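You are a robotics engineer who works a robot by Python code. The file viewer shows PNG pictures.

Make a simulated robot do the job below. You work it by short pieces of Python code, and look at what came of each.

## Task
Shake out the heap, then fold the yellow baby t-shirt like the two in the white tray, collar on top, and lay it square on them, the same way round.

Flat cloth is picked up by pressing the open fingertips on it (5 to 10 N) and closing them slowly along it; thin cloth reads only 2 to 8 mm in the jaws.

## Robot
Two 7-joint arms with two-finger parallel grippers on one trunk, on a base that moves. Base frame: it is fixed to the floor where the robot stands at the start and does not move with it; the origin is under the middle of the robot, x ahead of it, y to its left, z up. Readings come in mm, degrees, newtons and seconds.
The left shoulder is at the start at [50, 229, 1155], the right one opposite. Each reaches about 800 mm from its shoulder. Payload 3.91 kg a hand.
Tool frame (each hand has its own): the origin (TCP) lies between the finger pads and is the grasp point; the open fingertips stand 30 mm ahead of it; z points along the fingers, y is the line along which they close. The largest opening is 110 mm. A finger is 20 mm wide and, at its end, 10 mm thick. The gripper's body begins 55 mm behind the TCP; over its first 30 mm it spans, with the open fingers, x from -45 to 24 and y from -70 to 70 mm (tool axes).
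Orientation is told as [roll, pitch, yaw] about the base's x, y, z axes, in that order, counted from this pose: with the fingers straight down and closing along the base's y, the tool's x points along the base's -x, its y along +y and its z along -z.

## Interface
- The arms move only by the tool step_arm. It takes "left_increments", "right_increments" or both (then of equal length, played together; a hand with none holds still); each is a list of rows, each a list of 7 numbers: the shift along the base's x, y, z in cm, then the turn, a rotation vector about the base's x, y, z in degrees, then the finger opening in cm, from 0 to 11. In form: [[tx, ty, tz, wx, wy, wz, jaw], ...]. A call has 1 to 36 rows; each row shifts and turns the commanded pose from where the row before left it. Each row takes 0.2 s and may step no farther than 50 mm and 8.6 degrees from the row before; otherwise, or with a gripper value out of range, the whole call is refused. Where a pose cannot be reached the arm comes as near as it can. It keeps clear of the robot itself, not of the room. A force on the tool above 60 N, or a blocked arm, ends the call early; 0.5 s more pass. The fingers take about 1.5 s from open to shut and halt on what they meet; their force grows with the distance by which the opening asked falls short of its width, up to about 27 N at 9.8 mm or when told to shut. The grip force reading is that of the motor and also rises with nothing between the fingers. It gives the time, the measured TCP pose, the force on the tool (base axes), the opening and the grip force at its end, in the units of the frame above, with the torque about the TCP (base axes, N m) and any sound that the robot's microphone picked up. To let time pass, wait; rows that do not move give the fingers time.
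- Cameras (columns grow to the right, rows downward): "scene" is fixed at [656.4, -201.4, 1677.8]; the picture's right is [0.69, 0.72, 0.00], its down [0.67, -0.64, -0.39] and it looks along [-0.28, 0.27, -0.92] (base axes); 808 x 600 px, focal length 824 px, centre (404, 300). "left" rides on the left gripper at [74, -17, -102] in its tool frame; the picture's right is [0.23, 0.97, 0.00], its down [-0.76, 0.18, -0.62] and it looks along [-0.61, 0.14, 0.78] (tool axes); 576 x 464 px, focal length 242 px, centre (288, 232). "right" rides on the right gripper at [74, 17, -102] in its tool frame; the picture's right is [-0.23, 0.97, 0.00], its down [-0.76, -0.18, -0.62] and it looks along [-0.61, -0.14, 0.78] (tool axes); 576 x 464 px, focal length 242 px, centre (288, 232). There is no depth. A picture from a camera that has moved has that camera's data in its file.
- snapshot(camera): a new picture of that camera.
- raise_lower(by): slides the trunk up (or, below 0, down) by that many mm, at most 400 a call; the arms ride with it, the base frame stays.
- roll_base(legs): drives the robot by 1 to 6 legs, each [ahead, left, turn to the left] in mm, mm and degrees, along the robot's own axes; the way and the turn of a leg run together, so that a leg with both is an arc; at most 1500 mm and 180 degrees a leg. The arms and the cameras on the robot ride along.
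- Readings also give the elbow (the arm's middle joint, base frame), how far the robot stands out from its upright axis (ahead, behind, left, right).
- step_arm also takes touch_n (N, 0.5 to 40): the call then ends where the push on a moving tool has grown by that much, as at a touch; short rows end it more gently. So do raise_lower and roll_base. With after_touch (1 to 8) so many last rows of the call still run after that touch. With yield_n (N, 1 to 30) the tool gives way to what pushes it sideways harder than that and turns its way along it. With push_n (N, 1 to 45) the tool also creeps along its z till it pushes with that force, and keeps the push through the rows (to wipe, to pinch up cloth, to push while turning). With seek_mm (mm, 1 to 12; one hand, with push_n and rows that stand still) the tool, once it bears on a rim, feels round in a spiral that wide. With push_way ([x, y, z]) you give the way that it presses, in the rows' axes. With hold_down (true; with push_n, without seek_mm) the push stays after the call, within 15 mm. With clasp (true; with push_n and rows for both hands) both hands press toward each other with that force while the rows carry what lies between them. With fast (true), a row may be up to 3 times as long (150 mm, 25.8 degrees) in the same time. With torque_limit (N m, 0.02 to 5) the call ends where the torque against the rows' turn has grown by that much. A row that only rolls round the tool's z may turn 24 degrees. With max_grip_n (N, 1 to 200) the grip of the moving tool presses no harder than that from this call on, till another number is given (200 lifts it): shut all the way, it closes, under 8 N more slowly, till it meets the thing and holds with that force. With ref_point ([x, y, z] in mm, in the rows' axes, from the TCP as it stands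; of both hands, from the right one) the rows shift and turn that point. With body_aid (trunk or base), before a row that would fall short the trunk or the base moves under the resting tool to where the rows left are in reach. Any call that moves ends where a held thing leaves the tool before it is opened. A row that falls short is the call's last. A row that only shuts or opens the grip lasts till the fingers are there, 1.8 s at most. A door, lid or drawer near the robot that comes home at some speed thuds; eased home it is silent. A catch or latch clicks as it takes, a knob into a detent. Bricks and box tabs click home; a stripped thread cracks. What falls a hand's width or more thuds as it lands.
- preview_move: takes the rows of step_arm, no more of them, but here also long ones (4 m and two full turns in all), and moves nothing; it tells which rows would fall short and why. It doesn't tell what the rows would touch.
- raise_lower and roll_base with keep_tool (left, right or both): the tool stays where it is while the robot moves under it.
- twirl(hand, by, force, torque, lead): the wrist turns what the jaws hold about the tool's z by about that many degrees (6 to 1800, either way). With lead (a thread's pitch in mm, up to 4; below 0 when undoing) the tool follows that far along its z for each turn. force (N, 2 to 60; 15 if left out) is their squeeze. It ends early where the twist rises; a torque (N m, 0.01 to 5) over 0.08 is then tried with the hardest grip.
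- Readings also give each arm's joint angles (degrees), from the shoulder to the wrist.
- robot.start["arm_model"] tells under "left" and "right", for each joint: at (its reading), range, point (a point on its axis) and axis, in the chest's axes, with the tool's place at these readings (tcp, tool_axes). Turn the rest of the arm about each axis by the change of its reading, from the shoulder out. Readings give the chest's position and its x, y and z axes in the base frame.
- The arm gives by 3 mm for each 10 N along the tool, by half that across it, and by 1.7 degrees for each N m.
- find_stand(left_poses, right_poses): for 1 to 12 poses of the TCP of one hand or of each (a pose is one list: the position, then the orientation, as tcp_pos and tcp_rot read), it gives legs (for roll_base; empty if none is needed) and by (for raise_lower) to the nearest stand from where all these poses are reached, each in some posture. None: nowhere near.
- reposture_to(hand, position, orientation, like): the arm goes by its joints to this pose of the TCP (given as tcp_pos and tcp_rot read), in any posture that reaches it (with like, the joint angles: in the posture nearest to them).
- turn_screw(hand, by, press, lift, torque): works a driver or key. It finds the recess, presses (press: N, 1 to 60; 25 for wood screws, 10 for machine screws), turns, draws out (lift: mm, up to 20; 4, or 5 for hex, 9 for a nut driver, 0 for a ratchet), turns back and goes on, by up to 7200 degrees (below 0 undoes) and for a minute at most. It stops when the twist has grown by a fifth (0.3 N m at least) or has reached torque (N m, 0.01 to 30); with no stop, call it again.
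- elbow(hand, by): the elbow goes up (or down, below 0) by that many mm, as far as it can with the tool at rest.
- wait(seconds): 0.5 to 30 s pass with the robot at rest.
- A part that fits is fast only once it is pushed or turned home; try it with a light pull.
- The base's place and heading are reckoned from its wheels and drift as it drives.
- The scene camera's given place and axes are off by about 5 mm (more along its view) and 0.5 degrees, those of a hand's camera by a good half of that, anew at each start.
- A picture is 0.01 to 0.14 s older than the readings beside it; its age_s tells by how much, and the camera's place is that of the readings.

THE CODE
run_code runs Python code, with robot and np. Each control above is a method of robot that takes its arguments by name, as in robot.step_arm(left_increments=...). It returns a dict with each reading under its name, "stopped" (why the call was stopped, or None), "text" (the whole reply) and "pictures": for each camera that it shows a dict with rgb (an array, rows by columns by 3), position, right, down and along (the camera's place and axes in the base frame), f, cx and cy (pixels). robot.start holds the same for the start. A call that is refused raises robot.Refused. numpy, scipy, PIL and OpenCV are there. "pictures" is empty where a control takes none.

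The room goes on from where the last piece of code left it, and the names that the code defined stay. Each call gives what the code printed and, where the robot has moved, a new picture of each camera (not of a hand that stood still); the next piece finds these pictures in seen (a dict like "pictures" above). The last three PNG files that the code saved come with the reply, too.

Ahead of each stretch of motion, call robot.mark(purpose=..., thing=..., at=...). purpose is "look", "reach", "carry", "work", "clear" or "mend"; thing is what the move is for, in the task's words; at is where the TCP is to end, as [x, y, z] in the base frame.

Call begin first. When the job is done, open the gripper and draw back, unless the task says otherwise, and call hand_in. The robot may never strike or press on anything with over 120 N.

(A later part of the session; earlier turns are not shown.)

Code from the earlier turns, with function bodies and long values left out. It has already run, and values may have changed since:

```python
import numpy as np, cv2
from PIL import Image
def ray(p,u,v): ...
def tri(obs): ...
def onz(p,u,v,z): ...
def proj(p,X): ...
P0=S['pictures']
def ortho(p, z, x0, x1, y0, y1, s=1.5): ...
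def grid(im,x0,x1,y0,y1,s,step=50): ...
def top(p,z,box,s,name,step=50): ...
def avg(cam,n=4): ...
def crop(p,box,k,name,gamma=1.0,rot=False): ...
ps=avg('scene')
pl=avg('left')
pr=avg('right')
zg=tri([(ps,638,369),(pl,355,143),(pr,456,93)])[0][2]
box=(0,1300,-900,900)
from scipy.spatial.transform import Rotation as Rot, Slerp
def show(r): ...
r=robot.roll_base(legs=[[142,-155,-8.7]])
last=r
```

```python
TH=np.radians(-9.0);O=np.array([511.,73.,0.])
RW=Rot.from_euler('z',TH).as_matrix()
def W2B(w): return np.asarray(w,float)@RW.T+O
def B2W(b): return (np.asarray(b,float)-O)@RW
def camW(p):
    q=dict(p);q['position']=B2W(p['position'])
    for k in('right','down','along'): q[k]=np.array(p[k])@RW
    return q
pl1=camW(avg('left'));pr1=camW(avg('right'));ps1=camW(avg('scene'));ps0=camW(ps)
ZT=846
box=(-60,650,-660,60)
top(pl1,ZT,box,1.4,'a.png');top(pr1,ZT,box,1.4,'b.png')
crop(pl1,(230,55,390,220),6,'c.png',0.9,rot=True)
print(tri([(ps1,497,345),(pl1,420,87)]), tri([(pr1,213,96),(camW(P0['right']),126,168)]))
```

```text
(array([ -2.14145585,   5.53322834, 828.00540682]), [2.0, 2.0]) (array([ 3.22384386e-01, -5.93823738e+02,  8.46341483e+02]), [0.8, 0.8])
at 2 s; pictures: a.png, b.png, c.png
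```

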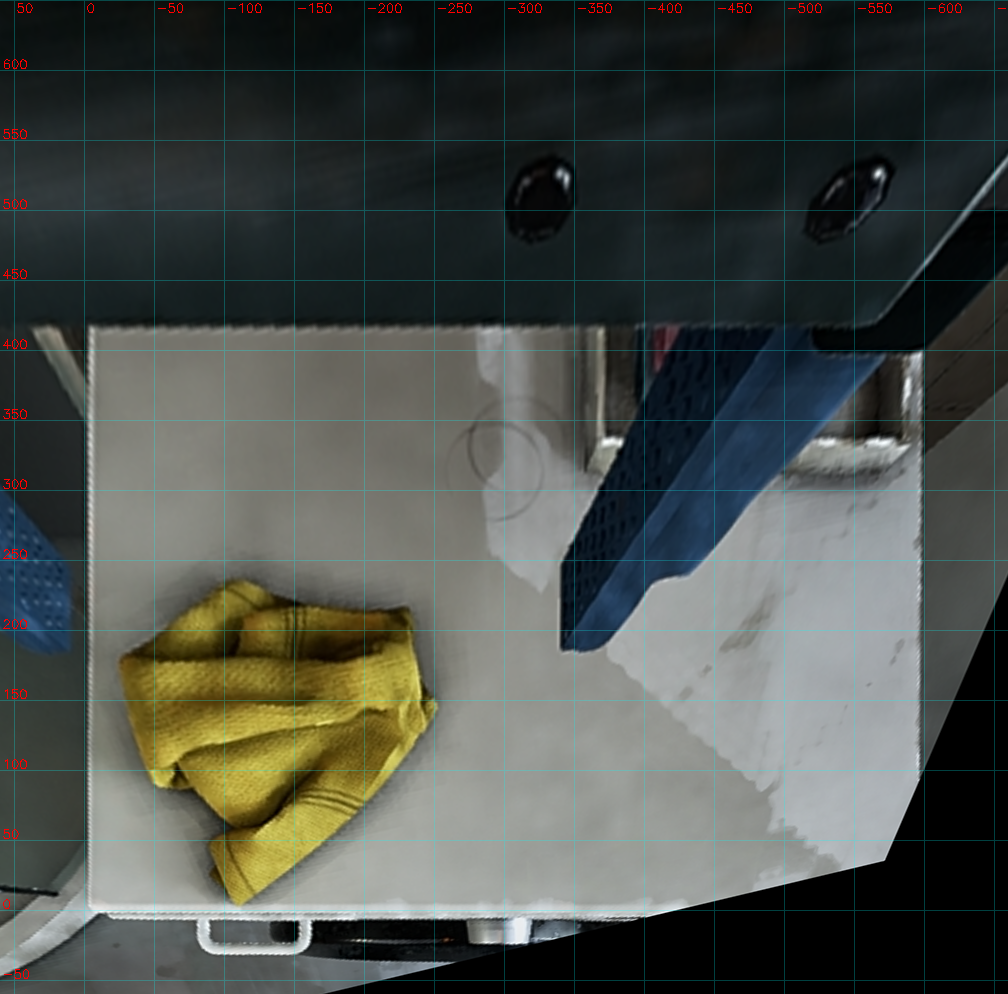

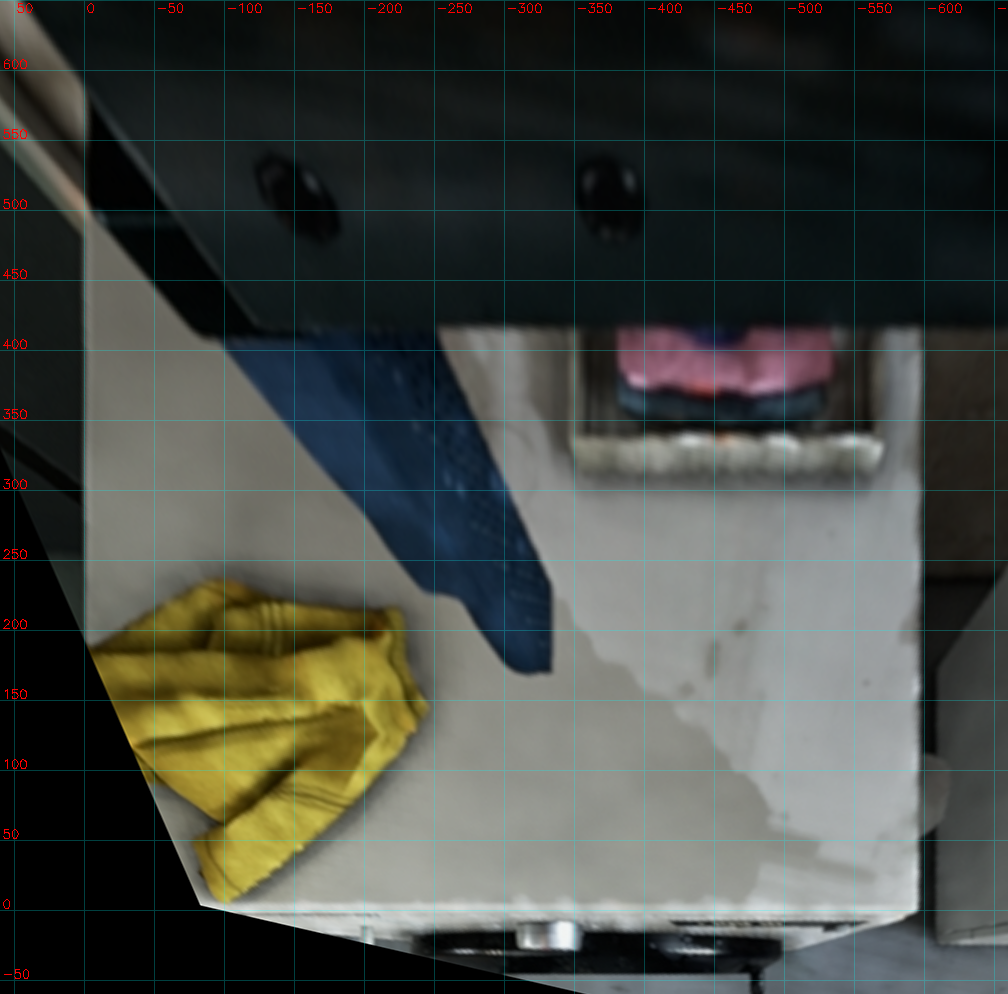

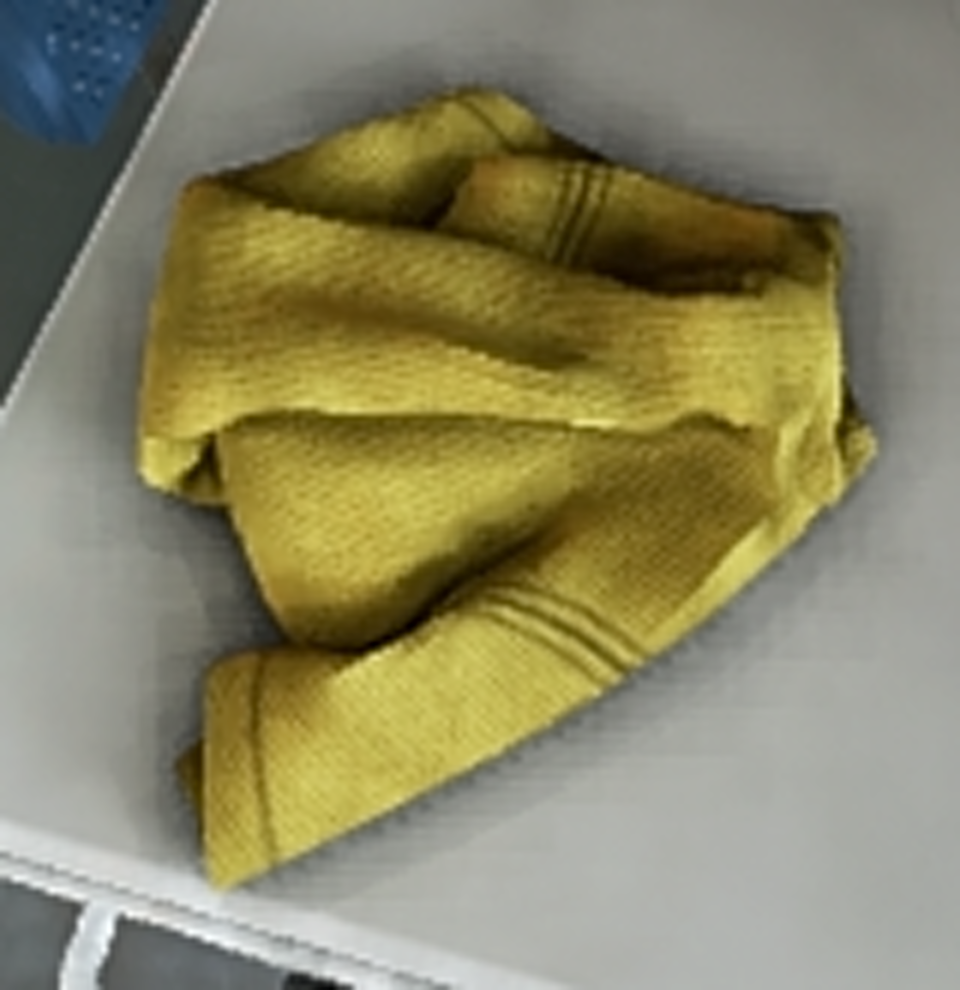

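```python
R0=np.diag([-1.,1,-1])
def RWrpy(roll,pitch,yaw): return Rot.from_euler('xyz',[roll,pitch,yaw],degrees=True)
def poseW(h,r=None):
    r=r or last
    return B2W(r[h+'_tcp_pos']), Rot.from_matrix(RW.T)*Rot.from_euler('xyz',r[h+'_tcp_rot'],degrees=True)
def st(r=None):
    r=r or last
    print('t',r['time_s'],'stopped',r['stopped'])
    for h in('left','right'):
        p,R=poseW(h,r)
        print(h,'W',p.round(1),R.as_euler('xyz',degrees=True).round(1),'F',r[h+'_ft_force'],'w',r[h+'_width'],'g',r[h+'_grip_force'],'J',r[h+'_joint angles'],'elbW',B2W(r[h+'_elbow']).round())
    print('chest',B2W(r['chest position']).round(),r['trunk travel left (down, up)'],{k:r[k] for k in r if 'sound' in k or 'heard' in k})
JAW={'left':110.,'right':110.}
def rows_from(h,poses,start=None):
    # poses: list of (posW,RotW,jaw_mm)
    p0,Rp=start or poseW(h);out=[]
    for p,R,j in poses:
        d=RW@(np.asarray(p,float)-p0)/10; w=RW@((R*Rp.inv()).as_rotvec(degrees=True))
        out.append([*map(float,d),*map(float,w),float(np.clip(j/10,0,11))]);p0,Rp=np.asarray(p,float),R
    return out
from scipy.interpolate import PchipInterpolator,CubicSpline
def ease(n,a=0.25):
    t=(np.arange(2001))/2000;v=np.clip(np.minimum(t,1-t)/a,0,1);v=0.15+0.85*np.sin(v*np.pi/2)
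    s=np.cumsum(v);s=(s-s[0])/(s[-1]-s[0]);return np.interp(np.arange(1,n+1)/n,t,s)
def curve(h,wps,knots=None,start=None,jaw0=None):
    p0,Rp=start or poseW(h)
    P=np.array([p0]+[w[0] for w in wps],float);Rs=Rot.concatenate([Rp]+[w[1] for w in wps]);J=np.array([JAW[h] if jaw0 is None else jaw0]+[w[2] for w in wps],float)
    if knots is None:
        L=[max(np.linalg.norm(P[i+1]-P[i]),5.5*np.degrees((Rs[i+1]*Rs[i].inv()).magnitude()),1) for i in range(len(wps))]
        knots=np.r_[0,np.cumsum(L)]/np.sum(L)
    fp=PchipInterpolator(knots,P);fr=Slerp(knots,Rs)
    return lambda s:(fp(s),fr(float(np.clip(s,0,knots[-1]))),float(np.interp(s,knots,J)))
def plan(L=None,R=None,v=40,w=7.5,n=None,knots=None):
    fs={h:(x if callable(x) else curve(h,x,knots)) for h,x in(('left',L),('right',R)) if x is not None}
    for m in ([n] if n else range(2,200)):
        ss=ease(m);rows={h:rows_from(h,[f(s) for s in ss]) for h,f in fs.items()}
        A=np.concatenate([np.array(x) for x in rows.values()])
        if np.linalg.norm(A[:,:3],axis=1).max()*10<=v and np.linalg.norm(A[:,3:6],axis=1).max()<=w: break
    return {h+'_increments':x for h,x in rows.items()}
def prev(pl_):
    r=robot.preview_move(**pl_);print(len(next(iter(pl_.values()))),'rows:',r['text']);return r
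def run(pl_,**kw):
    global last
    n=len(next(iter(pl_.values())))
    for i in range(0,n,36):
        last=robot.step_arm(**{k:x[i:i+36] for k,x in pl_.items()},**kw)
        for k,x in pl_.items(): JAW[k.split('_')[0]]=x[min(i+35,n-1)][6]*10
        if last['stopped']: break
    st();return last
def mark(purpose,thing,w): robot.mark(purpose=purpose,thing=thing,at=[float(x) for x in W2B(w).round()])
st()
pl_=plan(R=[([315,-450,1060],RWrpy(0,-10,0),110)])
prev(pl_)
```

```text
t 2.1 stopped None
left W [  62.  -193.7 1163.1] [ 0.  -0.1  0.2] F [1.0, 0.0, 0.3] w 110.0 g 0.0 J [114.9, 31.0, -84.5, 99.3, -65.4, 103.9, -107.5] elbW [ -44.   76. 1274.]
right W [  31.9 -477.5 1183.1] [0.  0.  0.1] F [0.0, 0.4, 0.5] w 109.9 g 0.1 J [108.9, 44.2, -71.1, 107.6, -65.3, 115.2, -108.8] elbW [ -70. -726. 1237.]
chest [-342. -295. 1155.] [-375.0, 128.0] {}
10 rows: every row is in reach
at 2 s; pictures: scene
```

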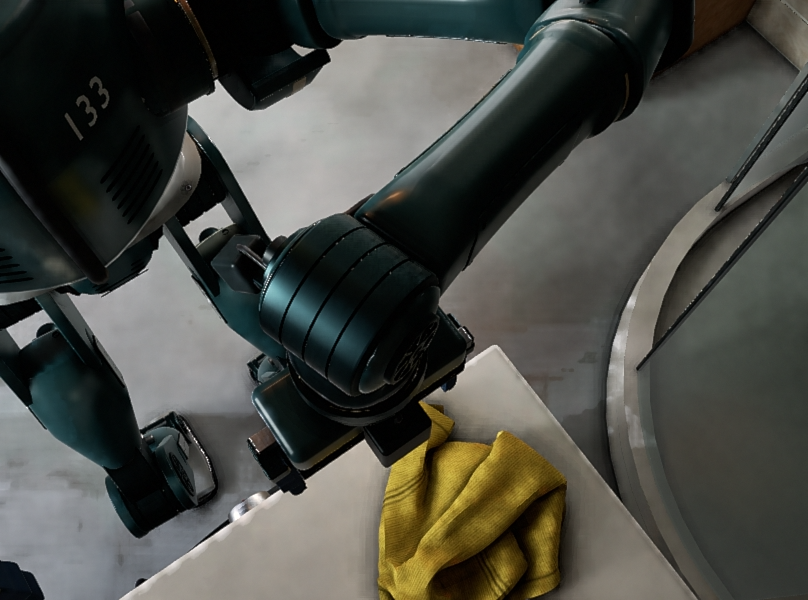

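```python
tgt=[340,-445,1050]
pl_=plan(R=[(tgt,RWrpy(0,-13,0),110)])
r=prev(pl_)
if 'every row' in r['text']:
    mark('look','the two folded shirts in the white tray',tgt)
    run(pl_)
    pr2=camW(avg('right'))
    top(pr2,875,(280,640,-640,-280),2.8,'a.png',20)
    crop(pr2,(170,90,420,290),5,'b.png',0.9,rot=True)
```

```text
10 rows: every row is in reach
t 4.6 stopped None
left W [  61.2 -194.2 1162.5] [ 0.  -0.1  0.2] F [-0.5, -1.2, -0.3] w 110.0 g 0.0 J [114.9, 31.0, -84.5, 99.3, -65.4, 103.9, -107.5] elbW [ -44.   76. 1274.]
right W [ 339.2 -444.4 1050.5] [  0.2 -12.8  -0.1] F [0.2, -0.1, 0.3] w 109.9 g 0.0 J [98.2, 7.4, -91.8, 30.4, -90.2, 84.8, -156.8] elbW [  15. -544. 1199.]
chest [-342. -296. 1155.] [-375.0, 128.0] {}
at 5 s; pictures: scene, right, a.png, b.png
```

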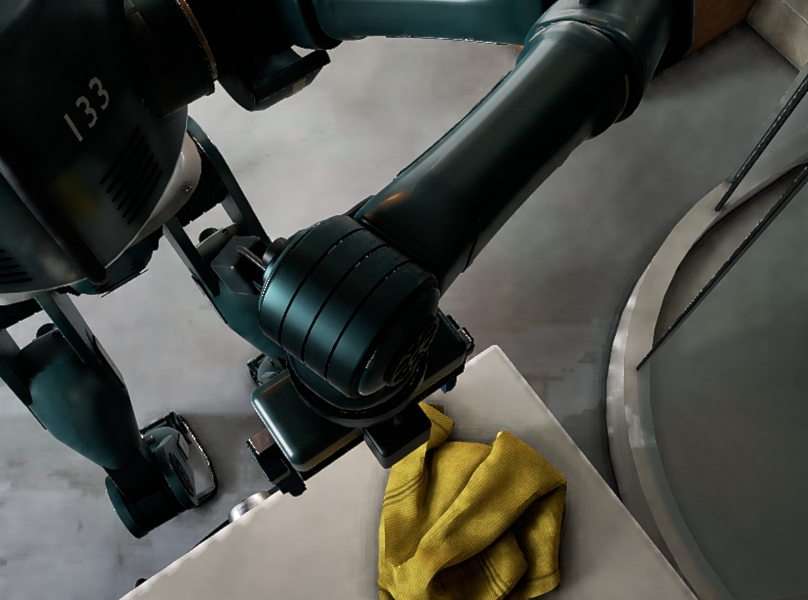

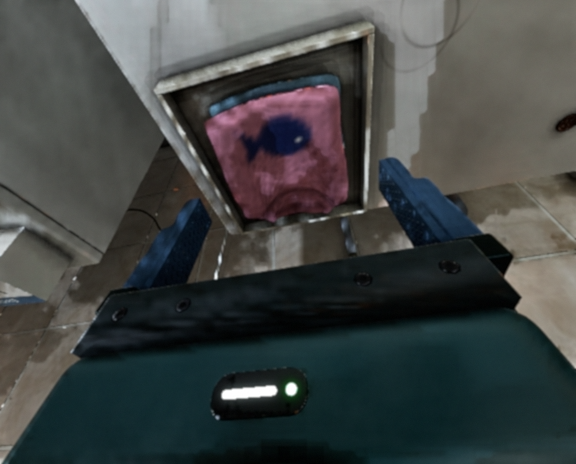

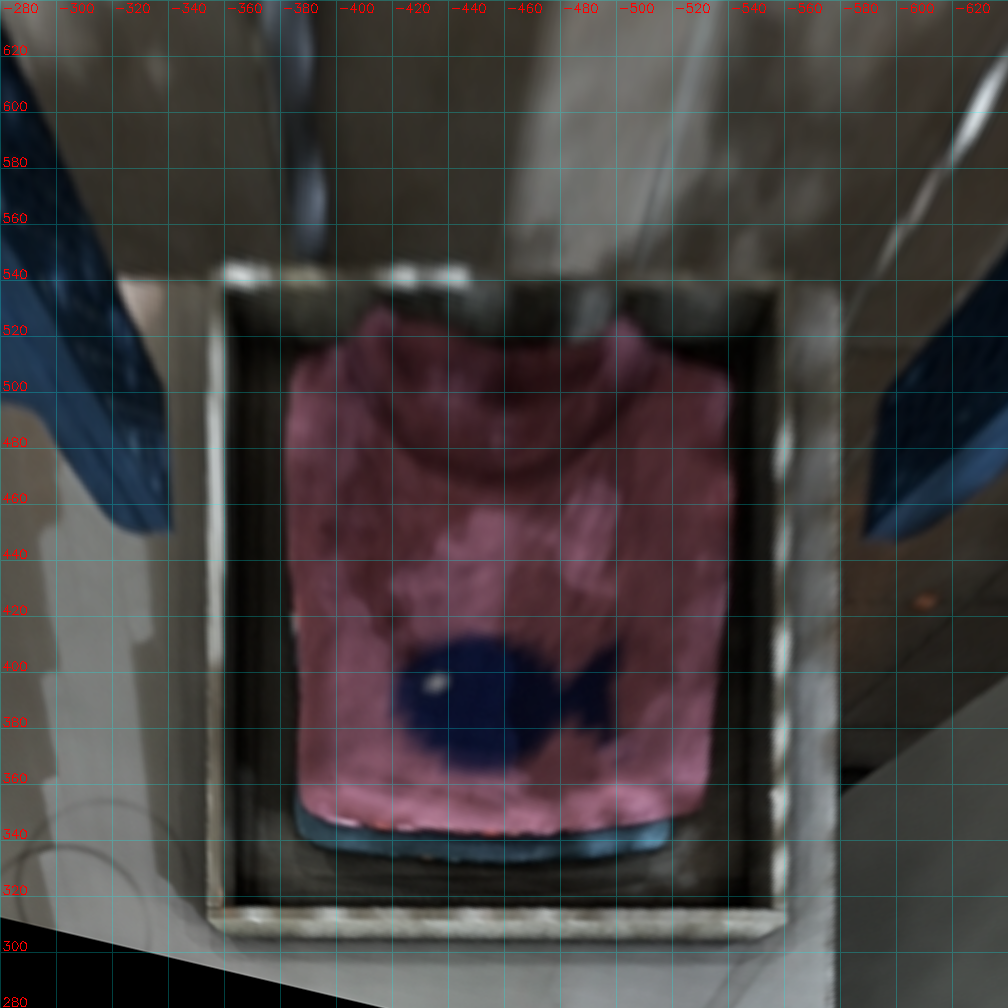

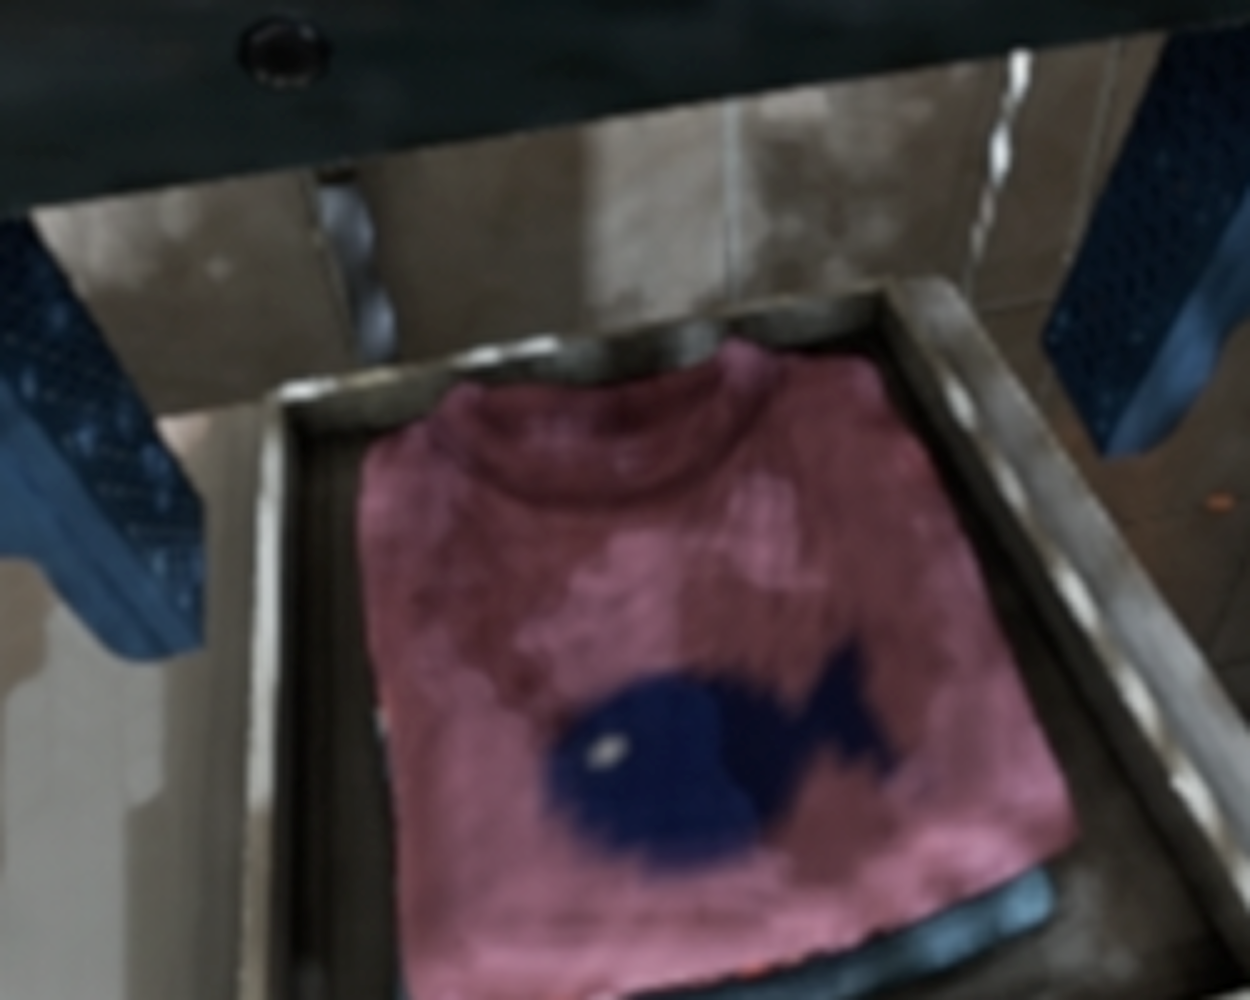

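```python
pl0=camW(pl)
crop(pr1,(270,215,390,275),9,'a.png',0.8)
crop(pl0,(0,215,70,300),10,'b.png',0.8)
crop(pr2,(140,10,400,250),4,'c.png',0.7)
```

```text
at 5 s; pictures: a.png, b.png, c.png
```

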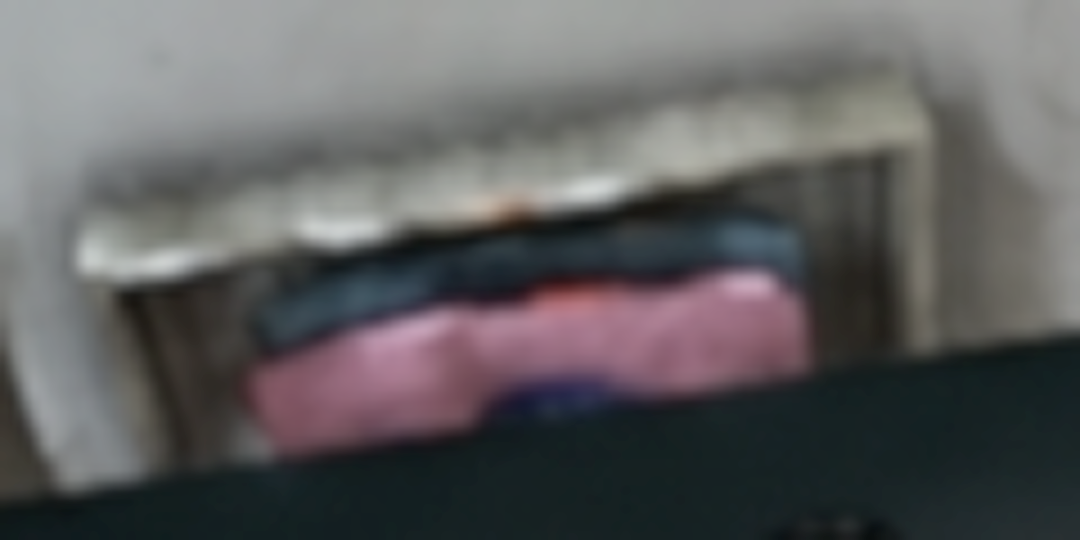

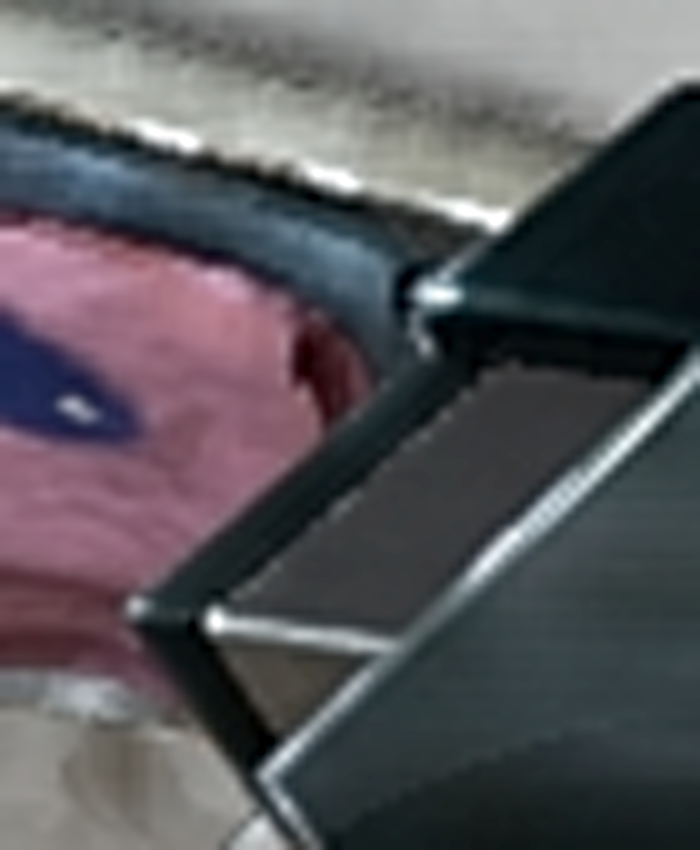

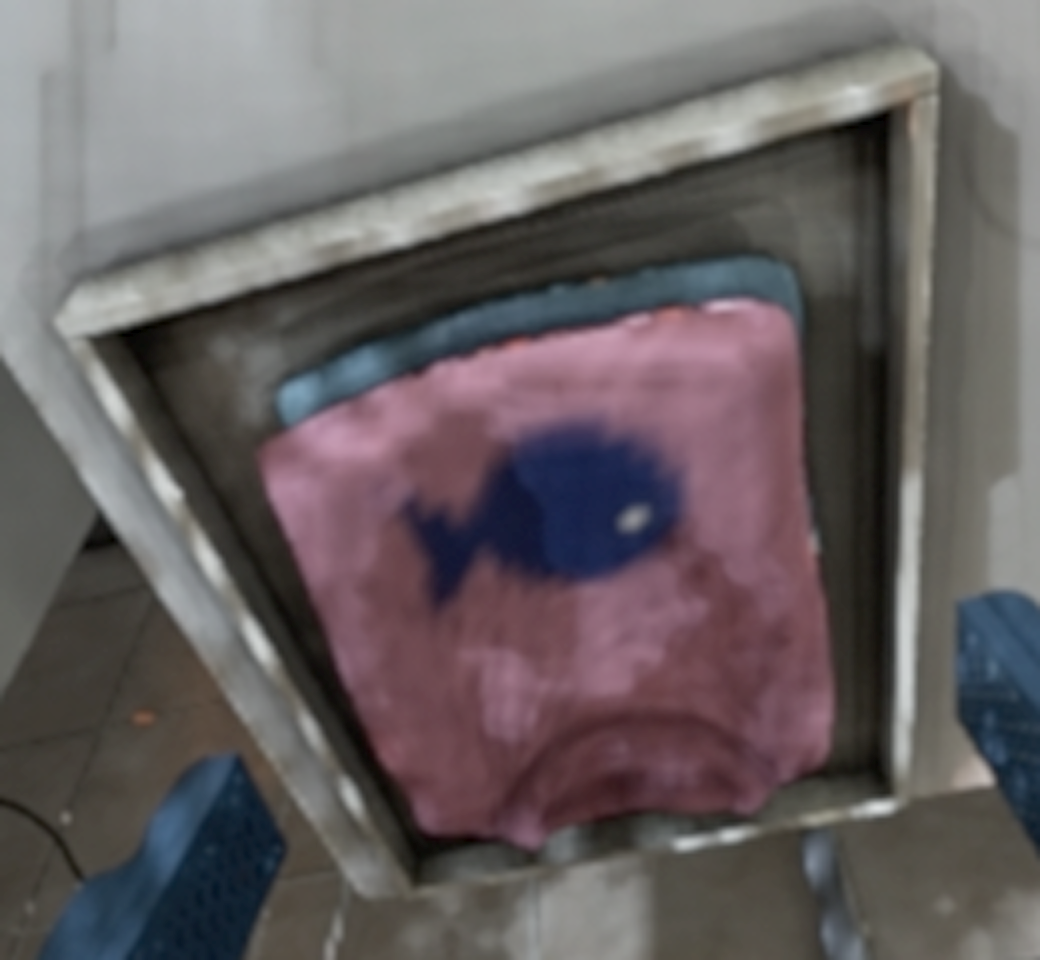

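```python
def c2(box,k,x,y): return box[0]+(x+0.5)/k-0.5, box[1]+(y+0.5)/k-0.5
b1=(270,215);b0=(0,215);b2=(140,10)
print('eye',tri([(pl0,*c2(b0,10,76,408)),(pr2,*c2(b2,4,633,519))]))
print('rim NL',tri([(pr1,*c2(b1,9,925,135)),(pr2,*c2(b2,4,935,90))]))
print('rim NR',tri([(pr1,*c2(b1,9,80,272)),(pr2,*c2(b2,4,58,328))]))
print('pink NR',tri([(pr1,*c2(b1,9,247,385)),(pr2,*c2(b2,4,260,455))]))
print('fish top',tri([(pr1,*c2(b1,9,560,380)),(pr2,*c2(b2,4,565,422))]))
for z in(880,890,900):
    print(z,[onz(pr2,*c2(b2,4,*q),z)[:2].round().tolist() for q in [(790,305),(260,455),(425,830),(830,760),(535,848),(752,812),(540,335),(640,812)]])
# heap
cl=lambda x,y:(390-(x+0.5)/6-0.5,220-(y+0.5)/6-0.5)
cs=lambda x,y:c2((360,380),5,x,y)
for nm,a,b in [('seam1 top',cl(632,672),cs(120,605)),('seam1 in',cl(485,595),cs(315,470)),('cuff',cl(222,888),cs(272,95)),('seam2 in',cl(565,262),cs(597,868)),('seam2 out',cl(590,168),cs(712,1060)),('slv2 corner',cl(480,160),cs(835,935)),('fold',cl(190,185),cs(1030,515)),('hem',cl(455,95),cs(995,955))]:
    print(nm,tri([(pl1,*a),(ps0,*b)]))
top(pl1,860,(-10,260,-280,0),3.6,'a.png',20);top(ps0,860,(-10,260,-280,0),3.6,'b.png',20);top(pr1,860,(-10,260,-280,0),3.6,'c.png',20)
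```

```text
eye (array([ 384.26622722, -436.47831563,  892.68328593]), [1.8, 1.8])
rim NL (array([ 317.3899851 , -353.16478394,  868.62300647]), [0.6, 0.6])
rim NR (array([ 314.14878101, -564.63873172,  868.19969378]), [0.3, 0.3])
pink NR (array([ 350.86731038, -528.44205974,  880.41798185]), [1.0, 1.0])
fish top (array([ 357.86345115, -448.63859068,  890.025634  ]), [1.7, 1.7])
880 [[348.0, -388.0], [351.0, -528.0], [499.0, -538.0], [505.0, -384.0], [521.0, -500.0], [525.0, -415.0], [340.0, -449.0], [513.0, -457.0]]
890 [[344.0, -390.0], [346.0, -524.0], [489.0, -533.0], [495.0, -386.0], [510.0, -497.0], [514.0, -415.0], [336.0, -448.0], [502.0, -455.0]]
900 [[340.0, -391.0], [342.0, -520.0], [479.0, -529.0], [484.0, -388.0], [499.0, -495.0], [502.0, -416.0], [333.0, -447.0], [491.0, -454.0]]
seam1 top (array([  69.25479095, -194.41260985,  865.21295878]), [3.2, 3.2])
seam1 in (array([  73.07053319, -153.6701492 ,  886.14413035]), [5.9, 5.9])
cuff (array([   2.44674644, -110.83704771,  859.33917732]), [3.5, 3.5])
seam2 in (array([ 162.41640273, -152.03281722,  886.56287415]), [4.7, 4.7])
seam2 out (array([ 201.33094378, -151.28112283,  871.05529599]), [3.0, 3.0])
slv2 corner (array([ 197.09627636, -117.94781355,  868.99496461]), [2.3, 2.3])
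fold (array([158.35940655, -43.81897428, 890.1477526 ]), [2.1, 2.1])
hem (array([217.4438906 , -99.6235578 , 869.52209332]), [6.2, 6.2])
at 5 s; pictures: a.png, b.png, c.png
```

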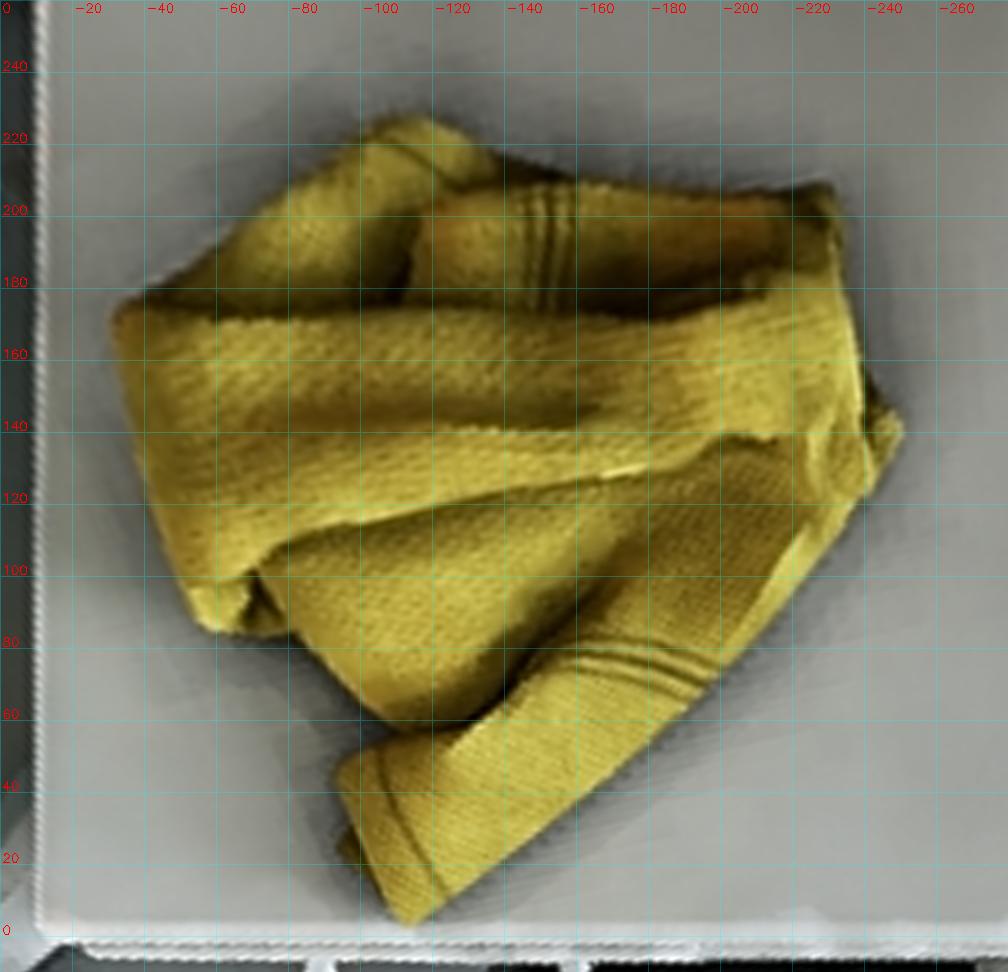

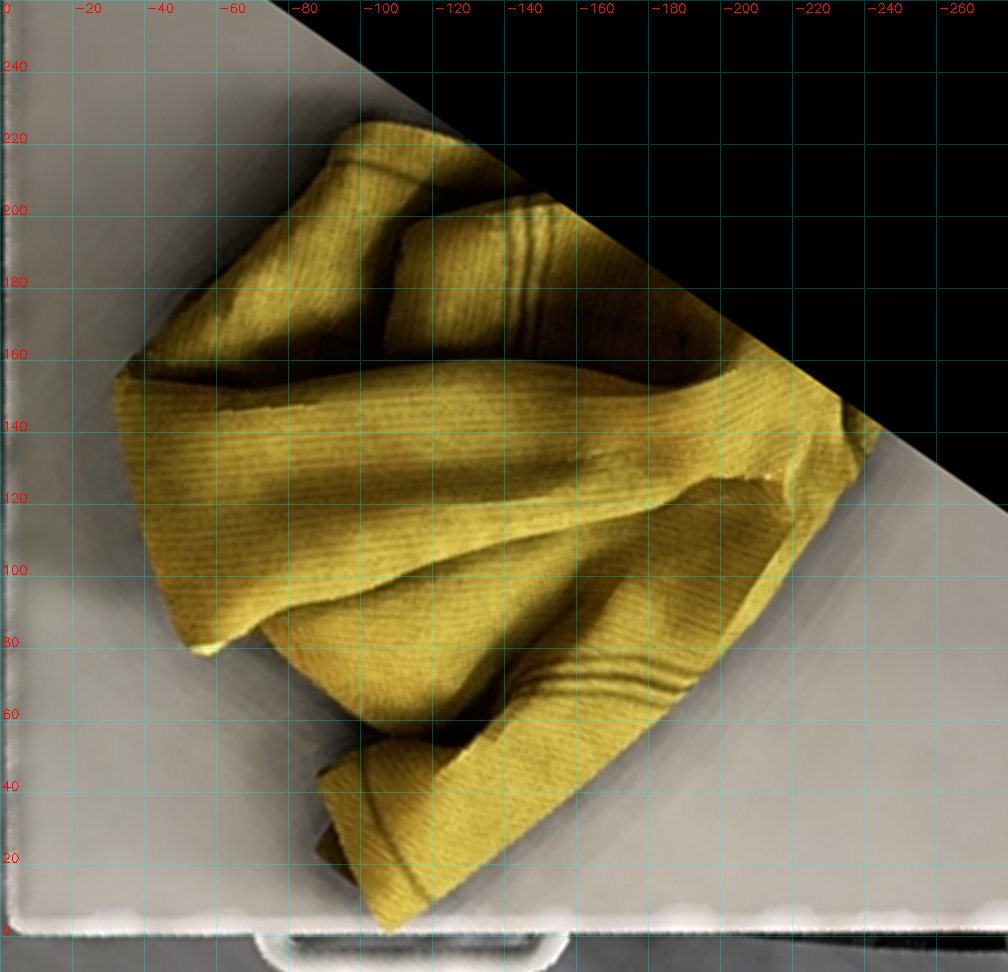

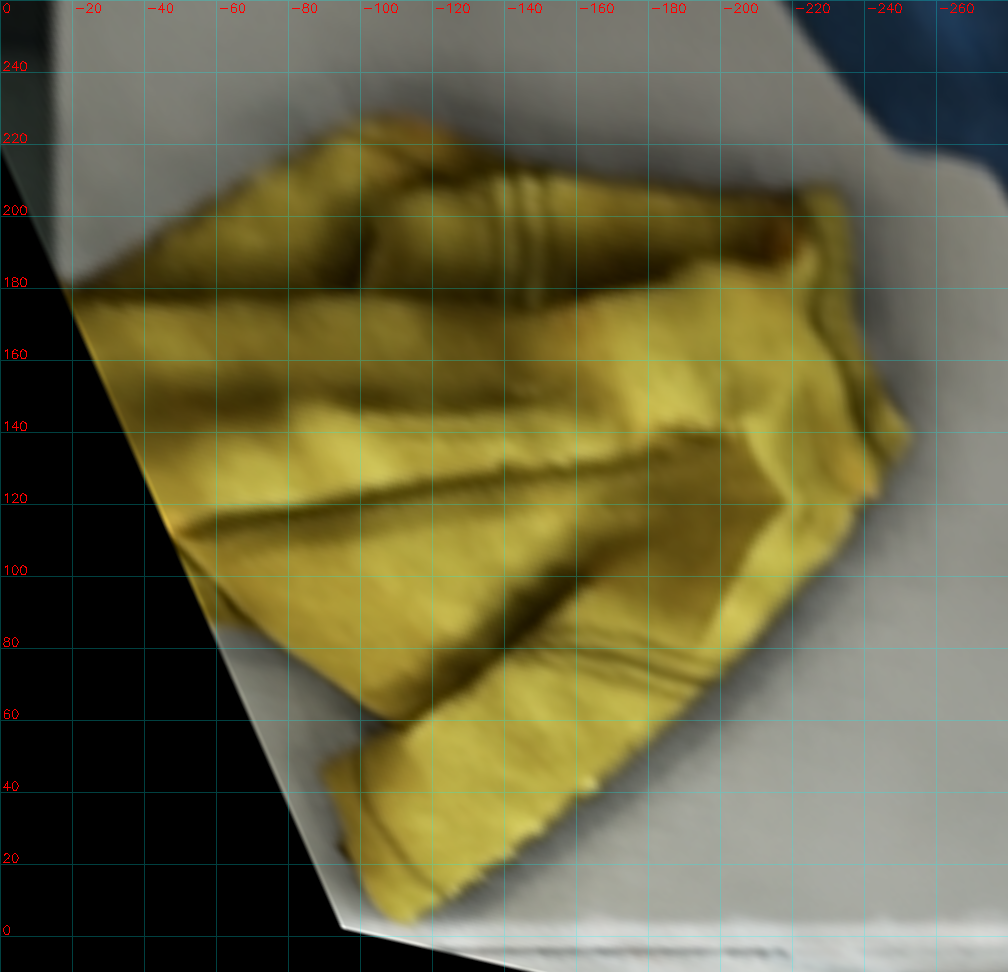

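```python
def zt(R): return R.apply([0,0,-1.])
def tip2tcp(tip,R): return np.asarray(tip,float)-30*zt(R)
def tipW(h,r=None):
    p,R=poseW(h,r);return p+30*zt(R)
def T(tip,R,j): return (tip2tcp(tip,R),R,j)
RL=RWrpy(0,-22,-39);RR=RWrpy(0,22,-90)
pl_=plan(L=[T([89,-191,960],RL,44),T([89,-191,900],RL,44),T([89,-191,849],RL,44)],
         R=[T([260,-330,980],RWrpy(0,5,-45),70),T([196,-180,920],RR,40),T([196,-180,851],RR,40)],knots=[0,.4,.8,1])
r=prev(pl_);print({k:v for k,v in r.items() if k not in('text','pictures')})
```

```text
19 rows: every row is in reach
{'stopped': None, 'every row is in reach': ''}
at 5 s; pictures: scene
```

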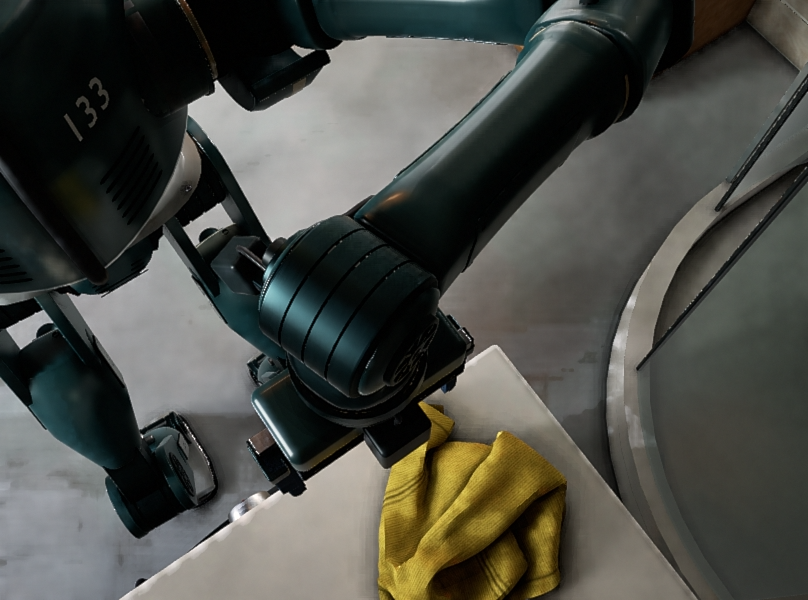

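```python
gl=np.array([88,-190,849.]);gr=np.array([196,-180,851.])
hl=gl-zt(RL)*85;hr=gr-zt(RR)*85
pl_=plan(L=[T(hl,RL,46)],R=[T(hr,RR,42)])
r=prev(pl_)
if 'every row' in r['text']:
    mark('reach','shoulders of the yellow baby t-shirt',tip2tcp(gl,RL))
    run(pl_)
    pl3=camW(avg('left'));pr3=camW(avg('right'))
    def overlay(p,pts,k,name,box=None,gamma=0.85,rot=True):
        box=box or (0,0,p['rgb'].shape[1],p['rgb'].shape[0])
        im=cv2.resize(p['rgb'][box[1]:box[3],box[0]:box[2]],None,fx=k,fy=k,interpolation=cv2.INTER_CUBIC)
        im=(255*(im/255.)**gamma).astype(np.uint8)
        for X in pts:
            u,v=proj(p,X);cv2.circle(im,(int((u-box[0]+.5)*k),int((v-box[1]+.5)*k)),4,(255,0,0),-1)
        if rot: im=im[::-1,::-1]
        Image.fromarray(np.ascontiguousarray(im)).save(name)
    def tips(g,R,j): 
        y=R.apply([0,1.,0]);return [g+y*j/2,g-y*j/2]
    overlay(pl3,tips(gl+[0,0,10],RL,46),3,'a.png',(100,0,476,300));overlay(pr3,tips(gr+[0,0,15],RR,42),3,'b.png',(100,0,476,300))
```

```text
15 rows: every row is in reach
t 8.3 stopped None
left W [  56.8 -161.1  956. ] [ -0.2 -21.9 -38.6] F [0.6, 0.1, -0.7] w 45.7 g 0.0 J [90.1, 52.8, -94.6, 129.0, -106.7, 69.2, -139.6] elbW [ -91.  166. 1151.]
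right W [ 196.3 -223.7  954.1] [ -0.2  21.8 -90.1] F [-0.5, 0.3, 0.3] w 41.8 g 0.1 J [87.2, 6.2, -89.5, 63.5, -80.2, 70.8, -34.7] elbW [  18. -538. 1138.]
chest [-341. -296. 1153.] [-375.0, 128.0] {}
at 8 s; pictures: scene, right, left, a.png, b.png
```

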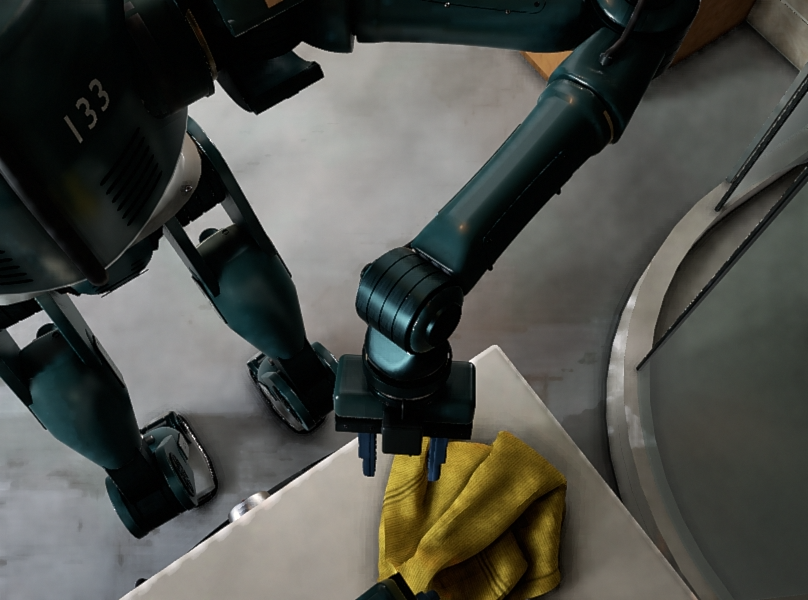

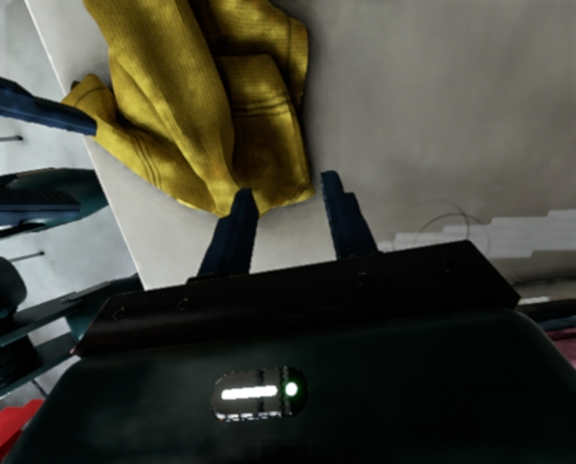

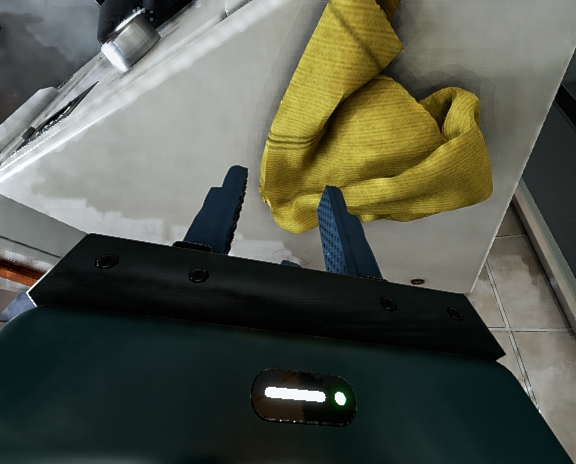

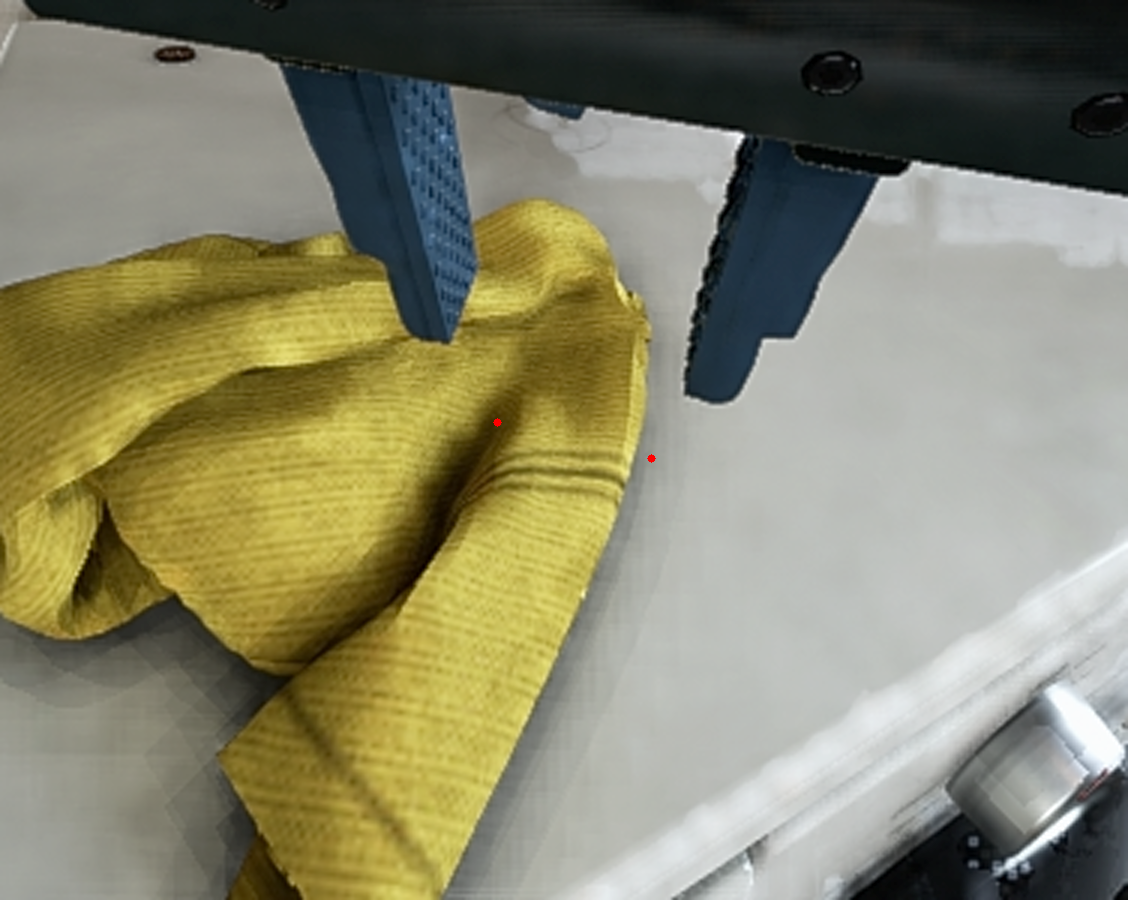

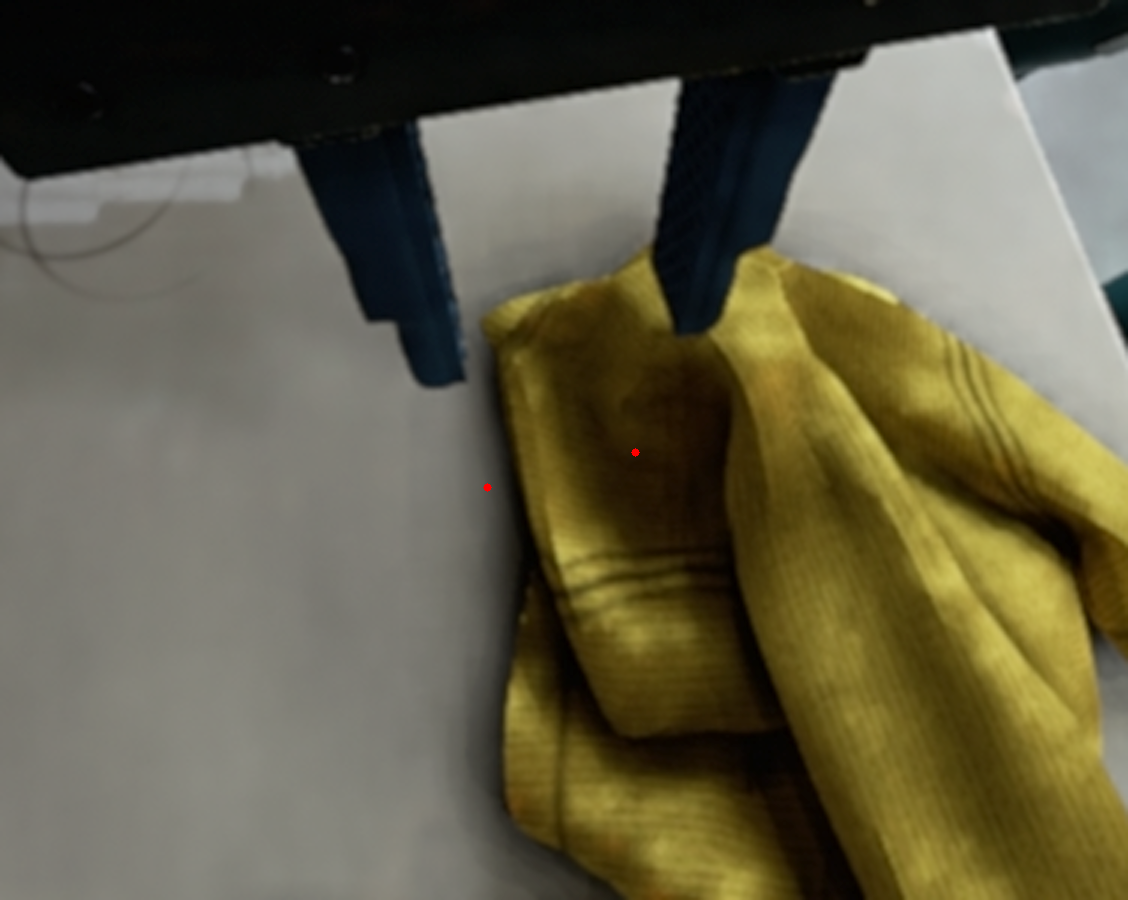

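```python
gl=np.array([85,-193,849.]);gr=np.array([197,-190,857.])
mark('reach','shoulders of the yellow baby t-shirt',tip2tcp(gl,RL))
pl_=plan(L=[T(gl+[-6,5,30],RL,38),T(gl+[0,0,12],RL,38)],R=[T(gr+[0,-3,25],RR,38),T(gr,RR,38)],v=22,knots=[0,.7,1])
run(pl_)
def down(h,dz,touch,step=4,**kw):
    n=int(np.ceil(dz/step));hs=[h] if isinstance(h,str) else h
    return run({x+'_increments':[[0,0,-dz/n/10,0,0,0,JAW[x]/10]]*n for x in hs},touch_n=touch,**kw)
if not last['stopped']:
    down('left',18,4,3)
print(tipW('left'),tipW('right'))
```

```text
t 9.9 stopped None
left W [  73.7 -189.1  887.8] [  0.2 -21.9 -39.1] F [0.8, -0.9, 0.7] w 37.6 g 0.1 J [82.7, 45.1, -100.1, 121.5, -117.7, 63.5, -136.3] elbW [ -64.  141. 1120.]
right W [ 196.3 -202.   888. ] [  0.1  22.2 -89.9] F [-0.4, 0.4, 0.2] w 37.7 g 0.1 J [80.7, 1.0, -92.1, 56.5, -83.2, 64.9, -37.7] elbW [  14. -507. 1104.]
chest [-342. -296. 1154.] [-375.0, 128.0] {}
t 11.3 stopped stopped in row 4 (left hand): the force on the tool changed by as much as was asked; the commanded pose now lies on the row's line, as far along as the tool got
left W [  73.4 -187.1  885.5] [  0.3 -21.8 -39.2] F [1.2, -0.2, 2.0] w 37.6 g 0.1 J [82.4, 45.1, -100.2, 121.3, -118.1, 63.3, -136.4] elbW [ -61.  139. 1120.]
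right W [ 196.4 -202.4  888.2] [  0.1  22.2 -89.9] F [-0.4, -0.8, -0.1] w 37.7 g 0.0 J [80.7, 1.1, -92.1, 56.5, -83.2, 64.9, -37.7] elbW [  13. -512. 1103.]
chest [-342. -296. 1154.] [-374.0, 129.0] {}
[  82.10906565 -194.04488903  857.64580702] [ 196.40818143 -191.0363372   860.42392476]
at 11 s; pictures: scene, right, left
```

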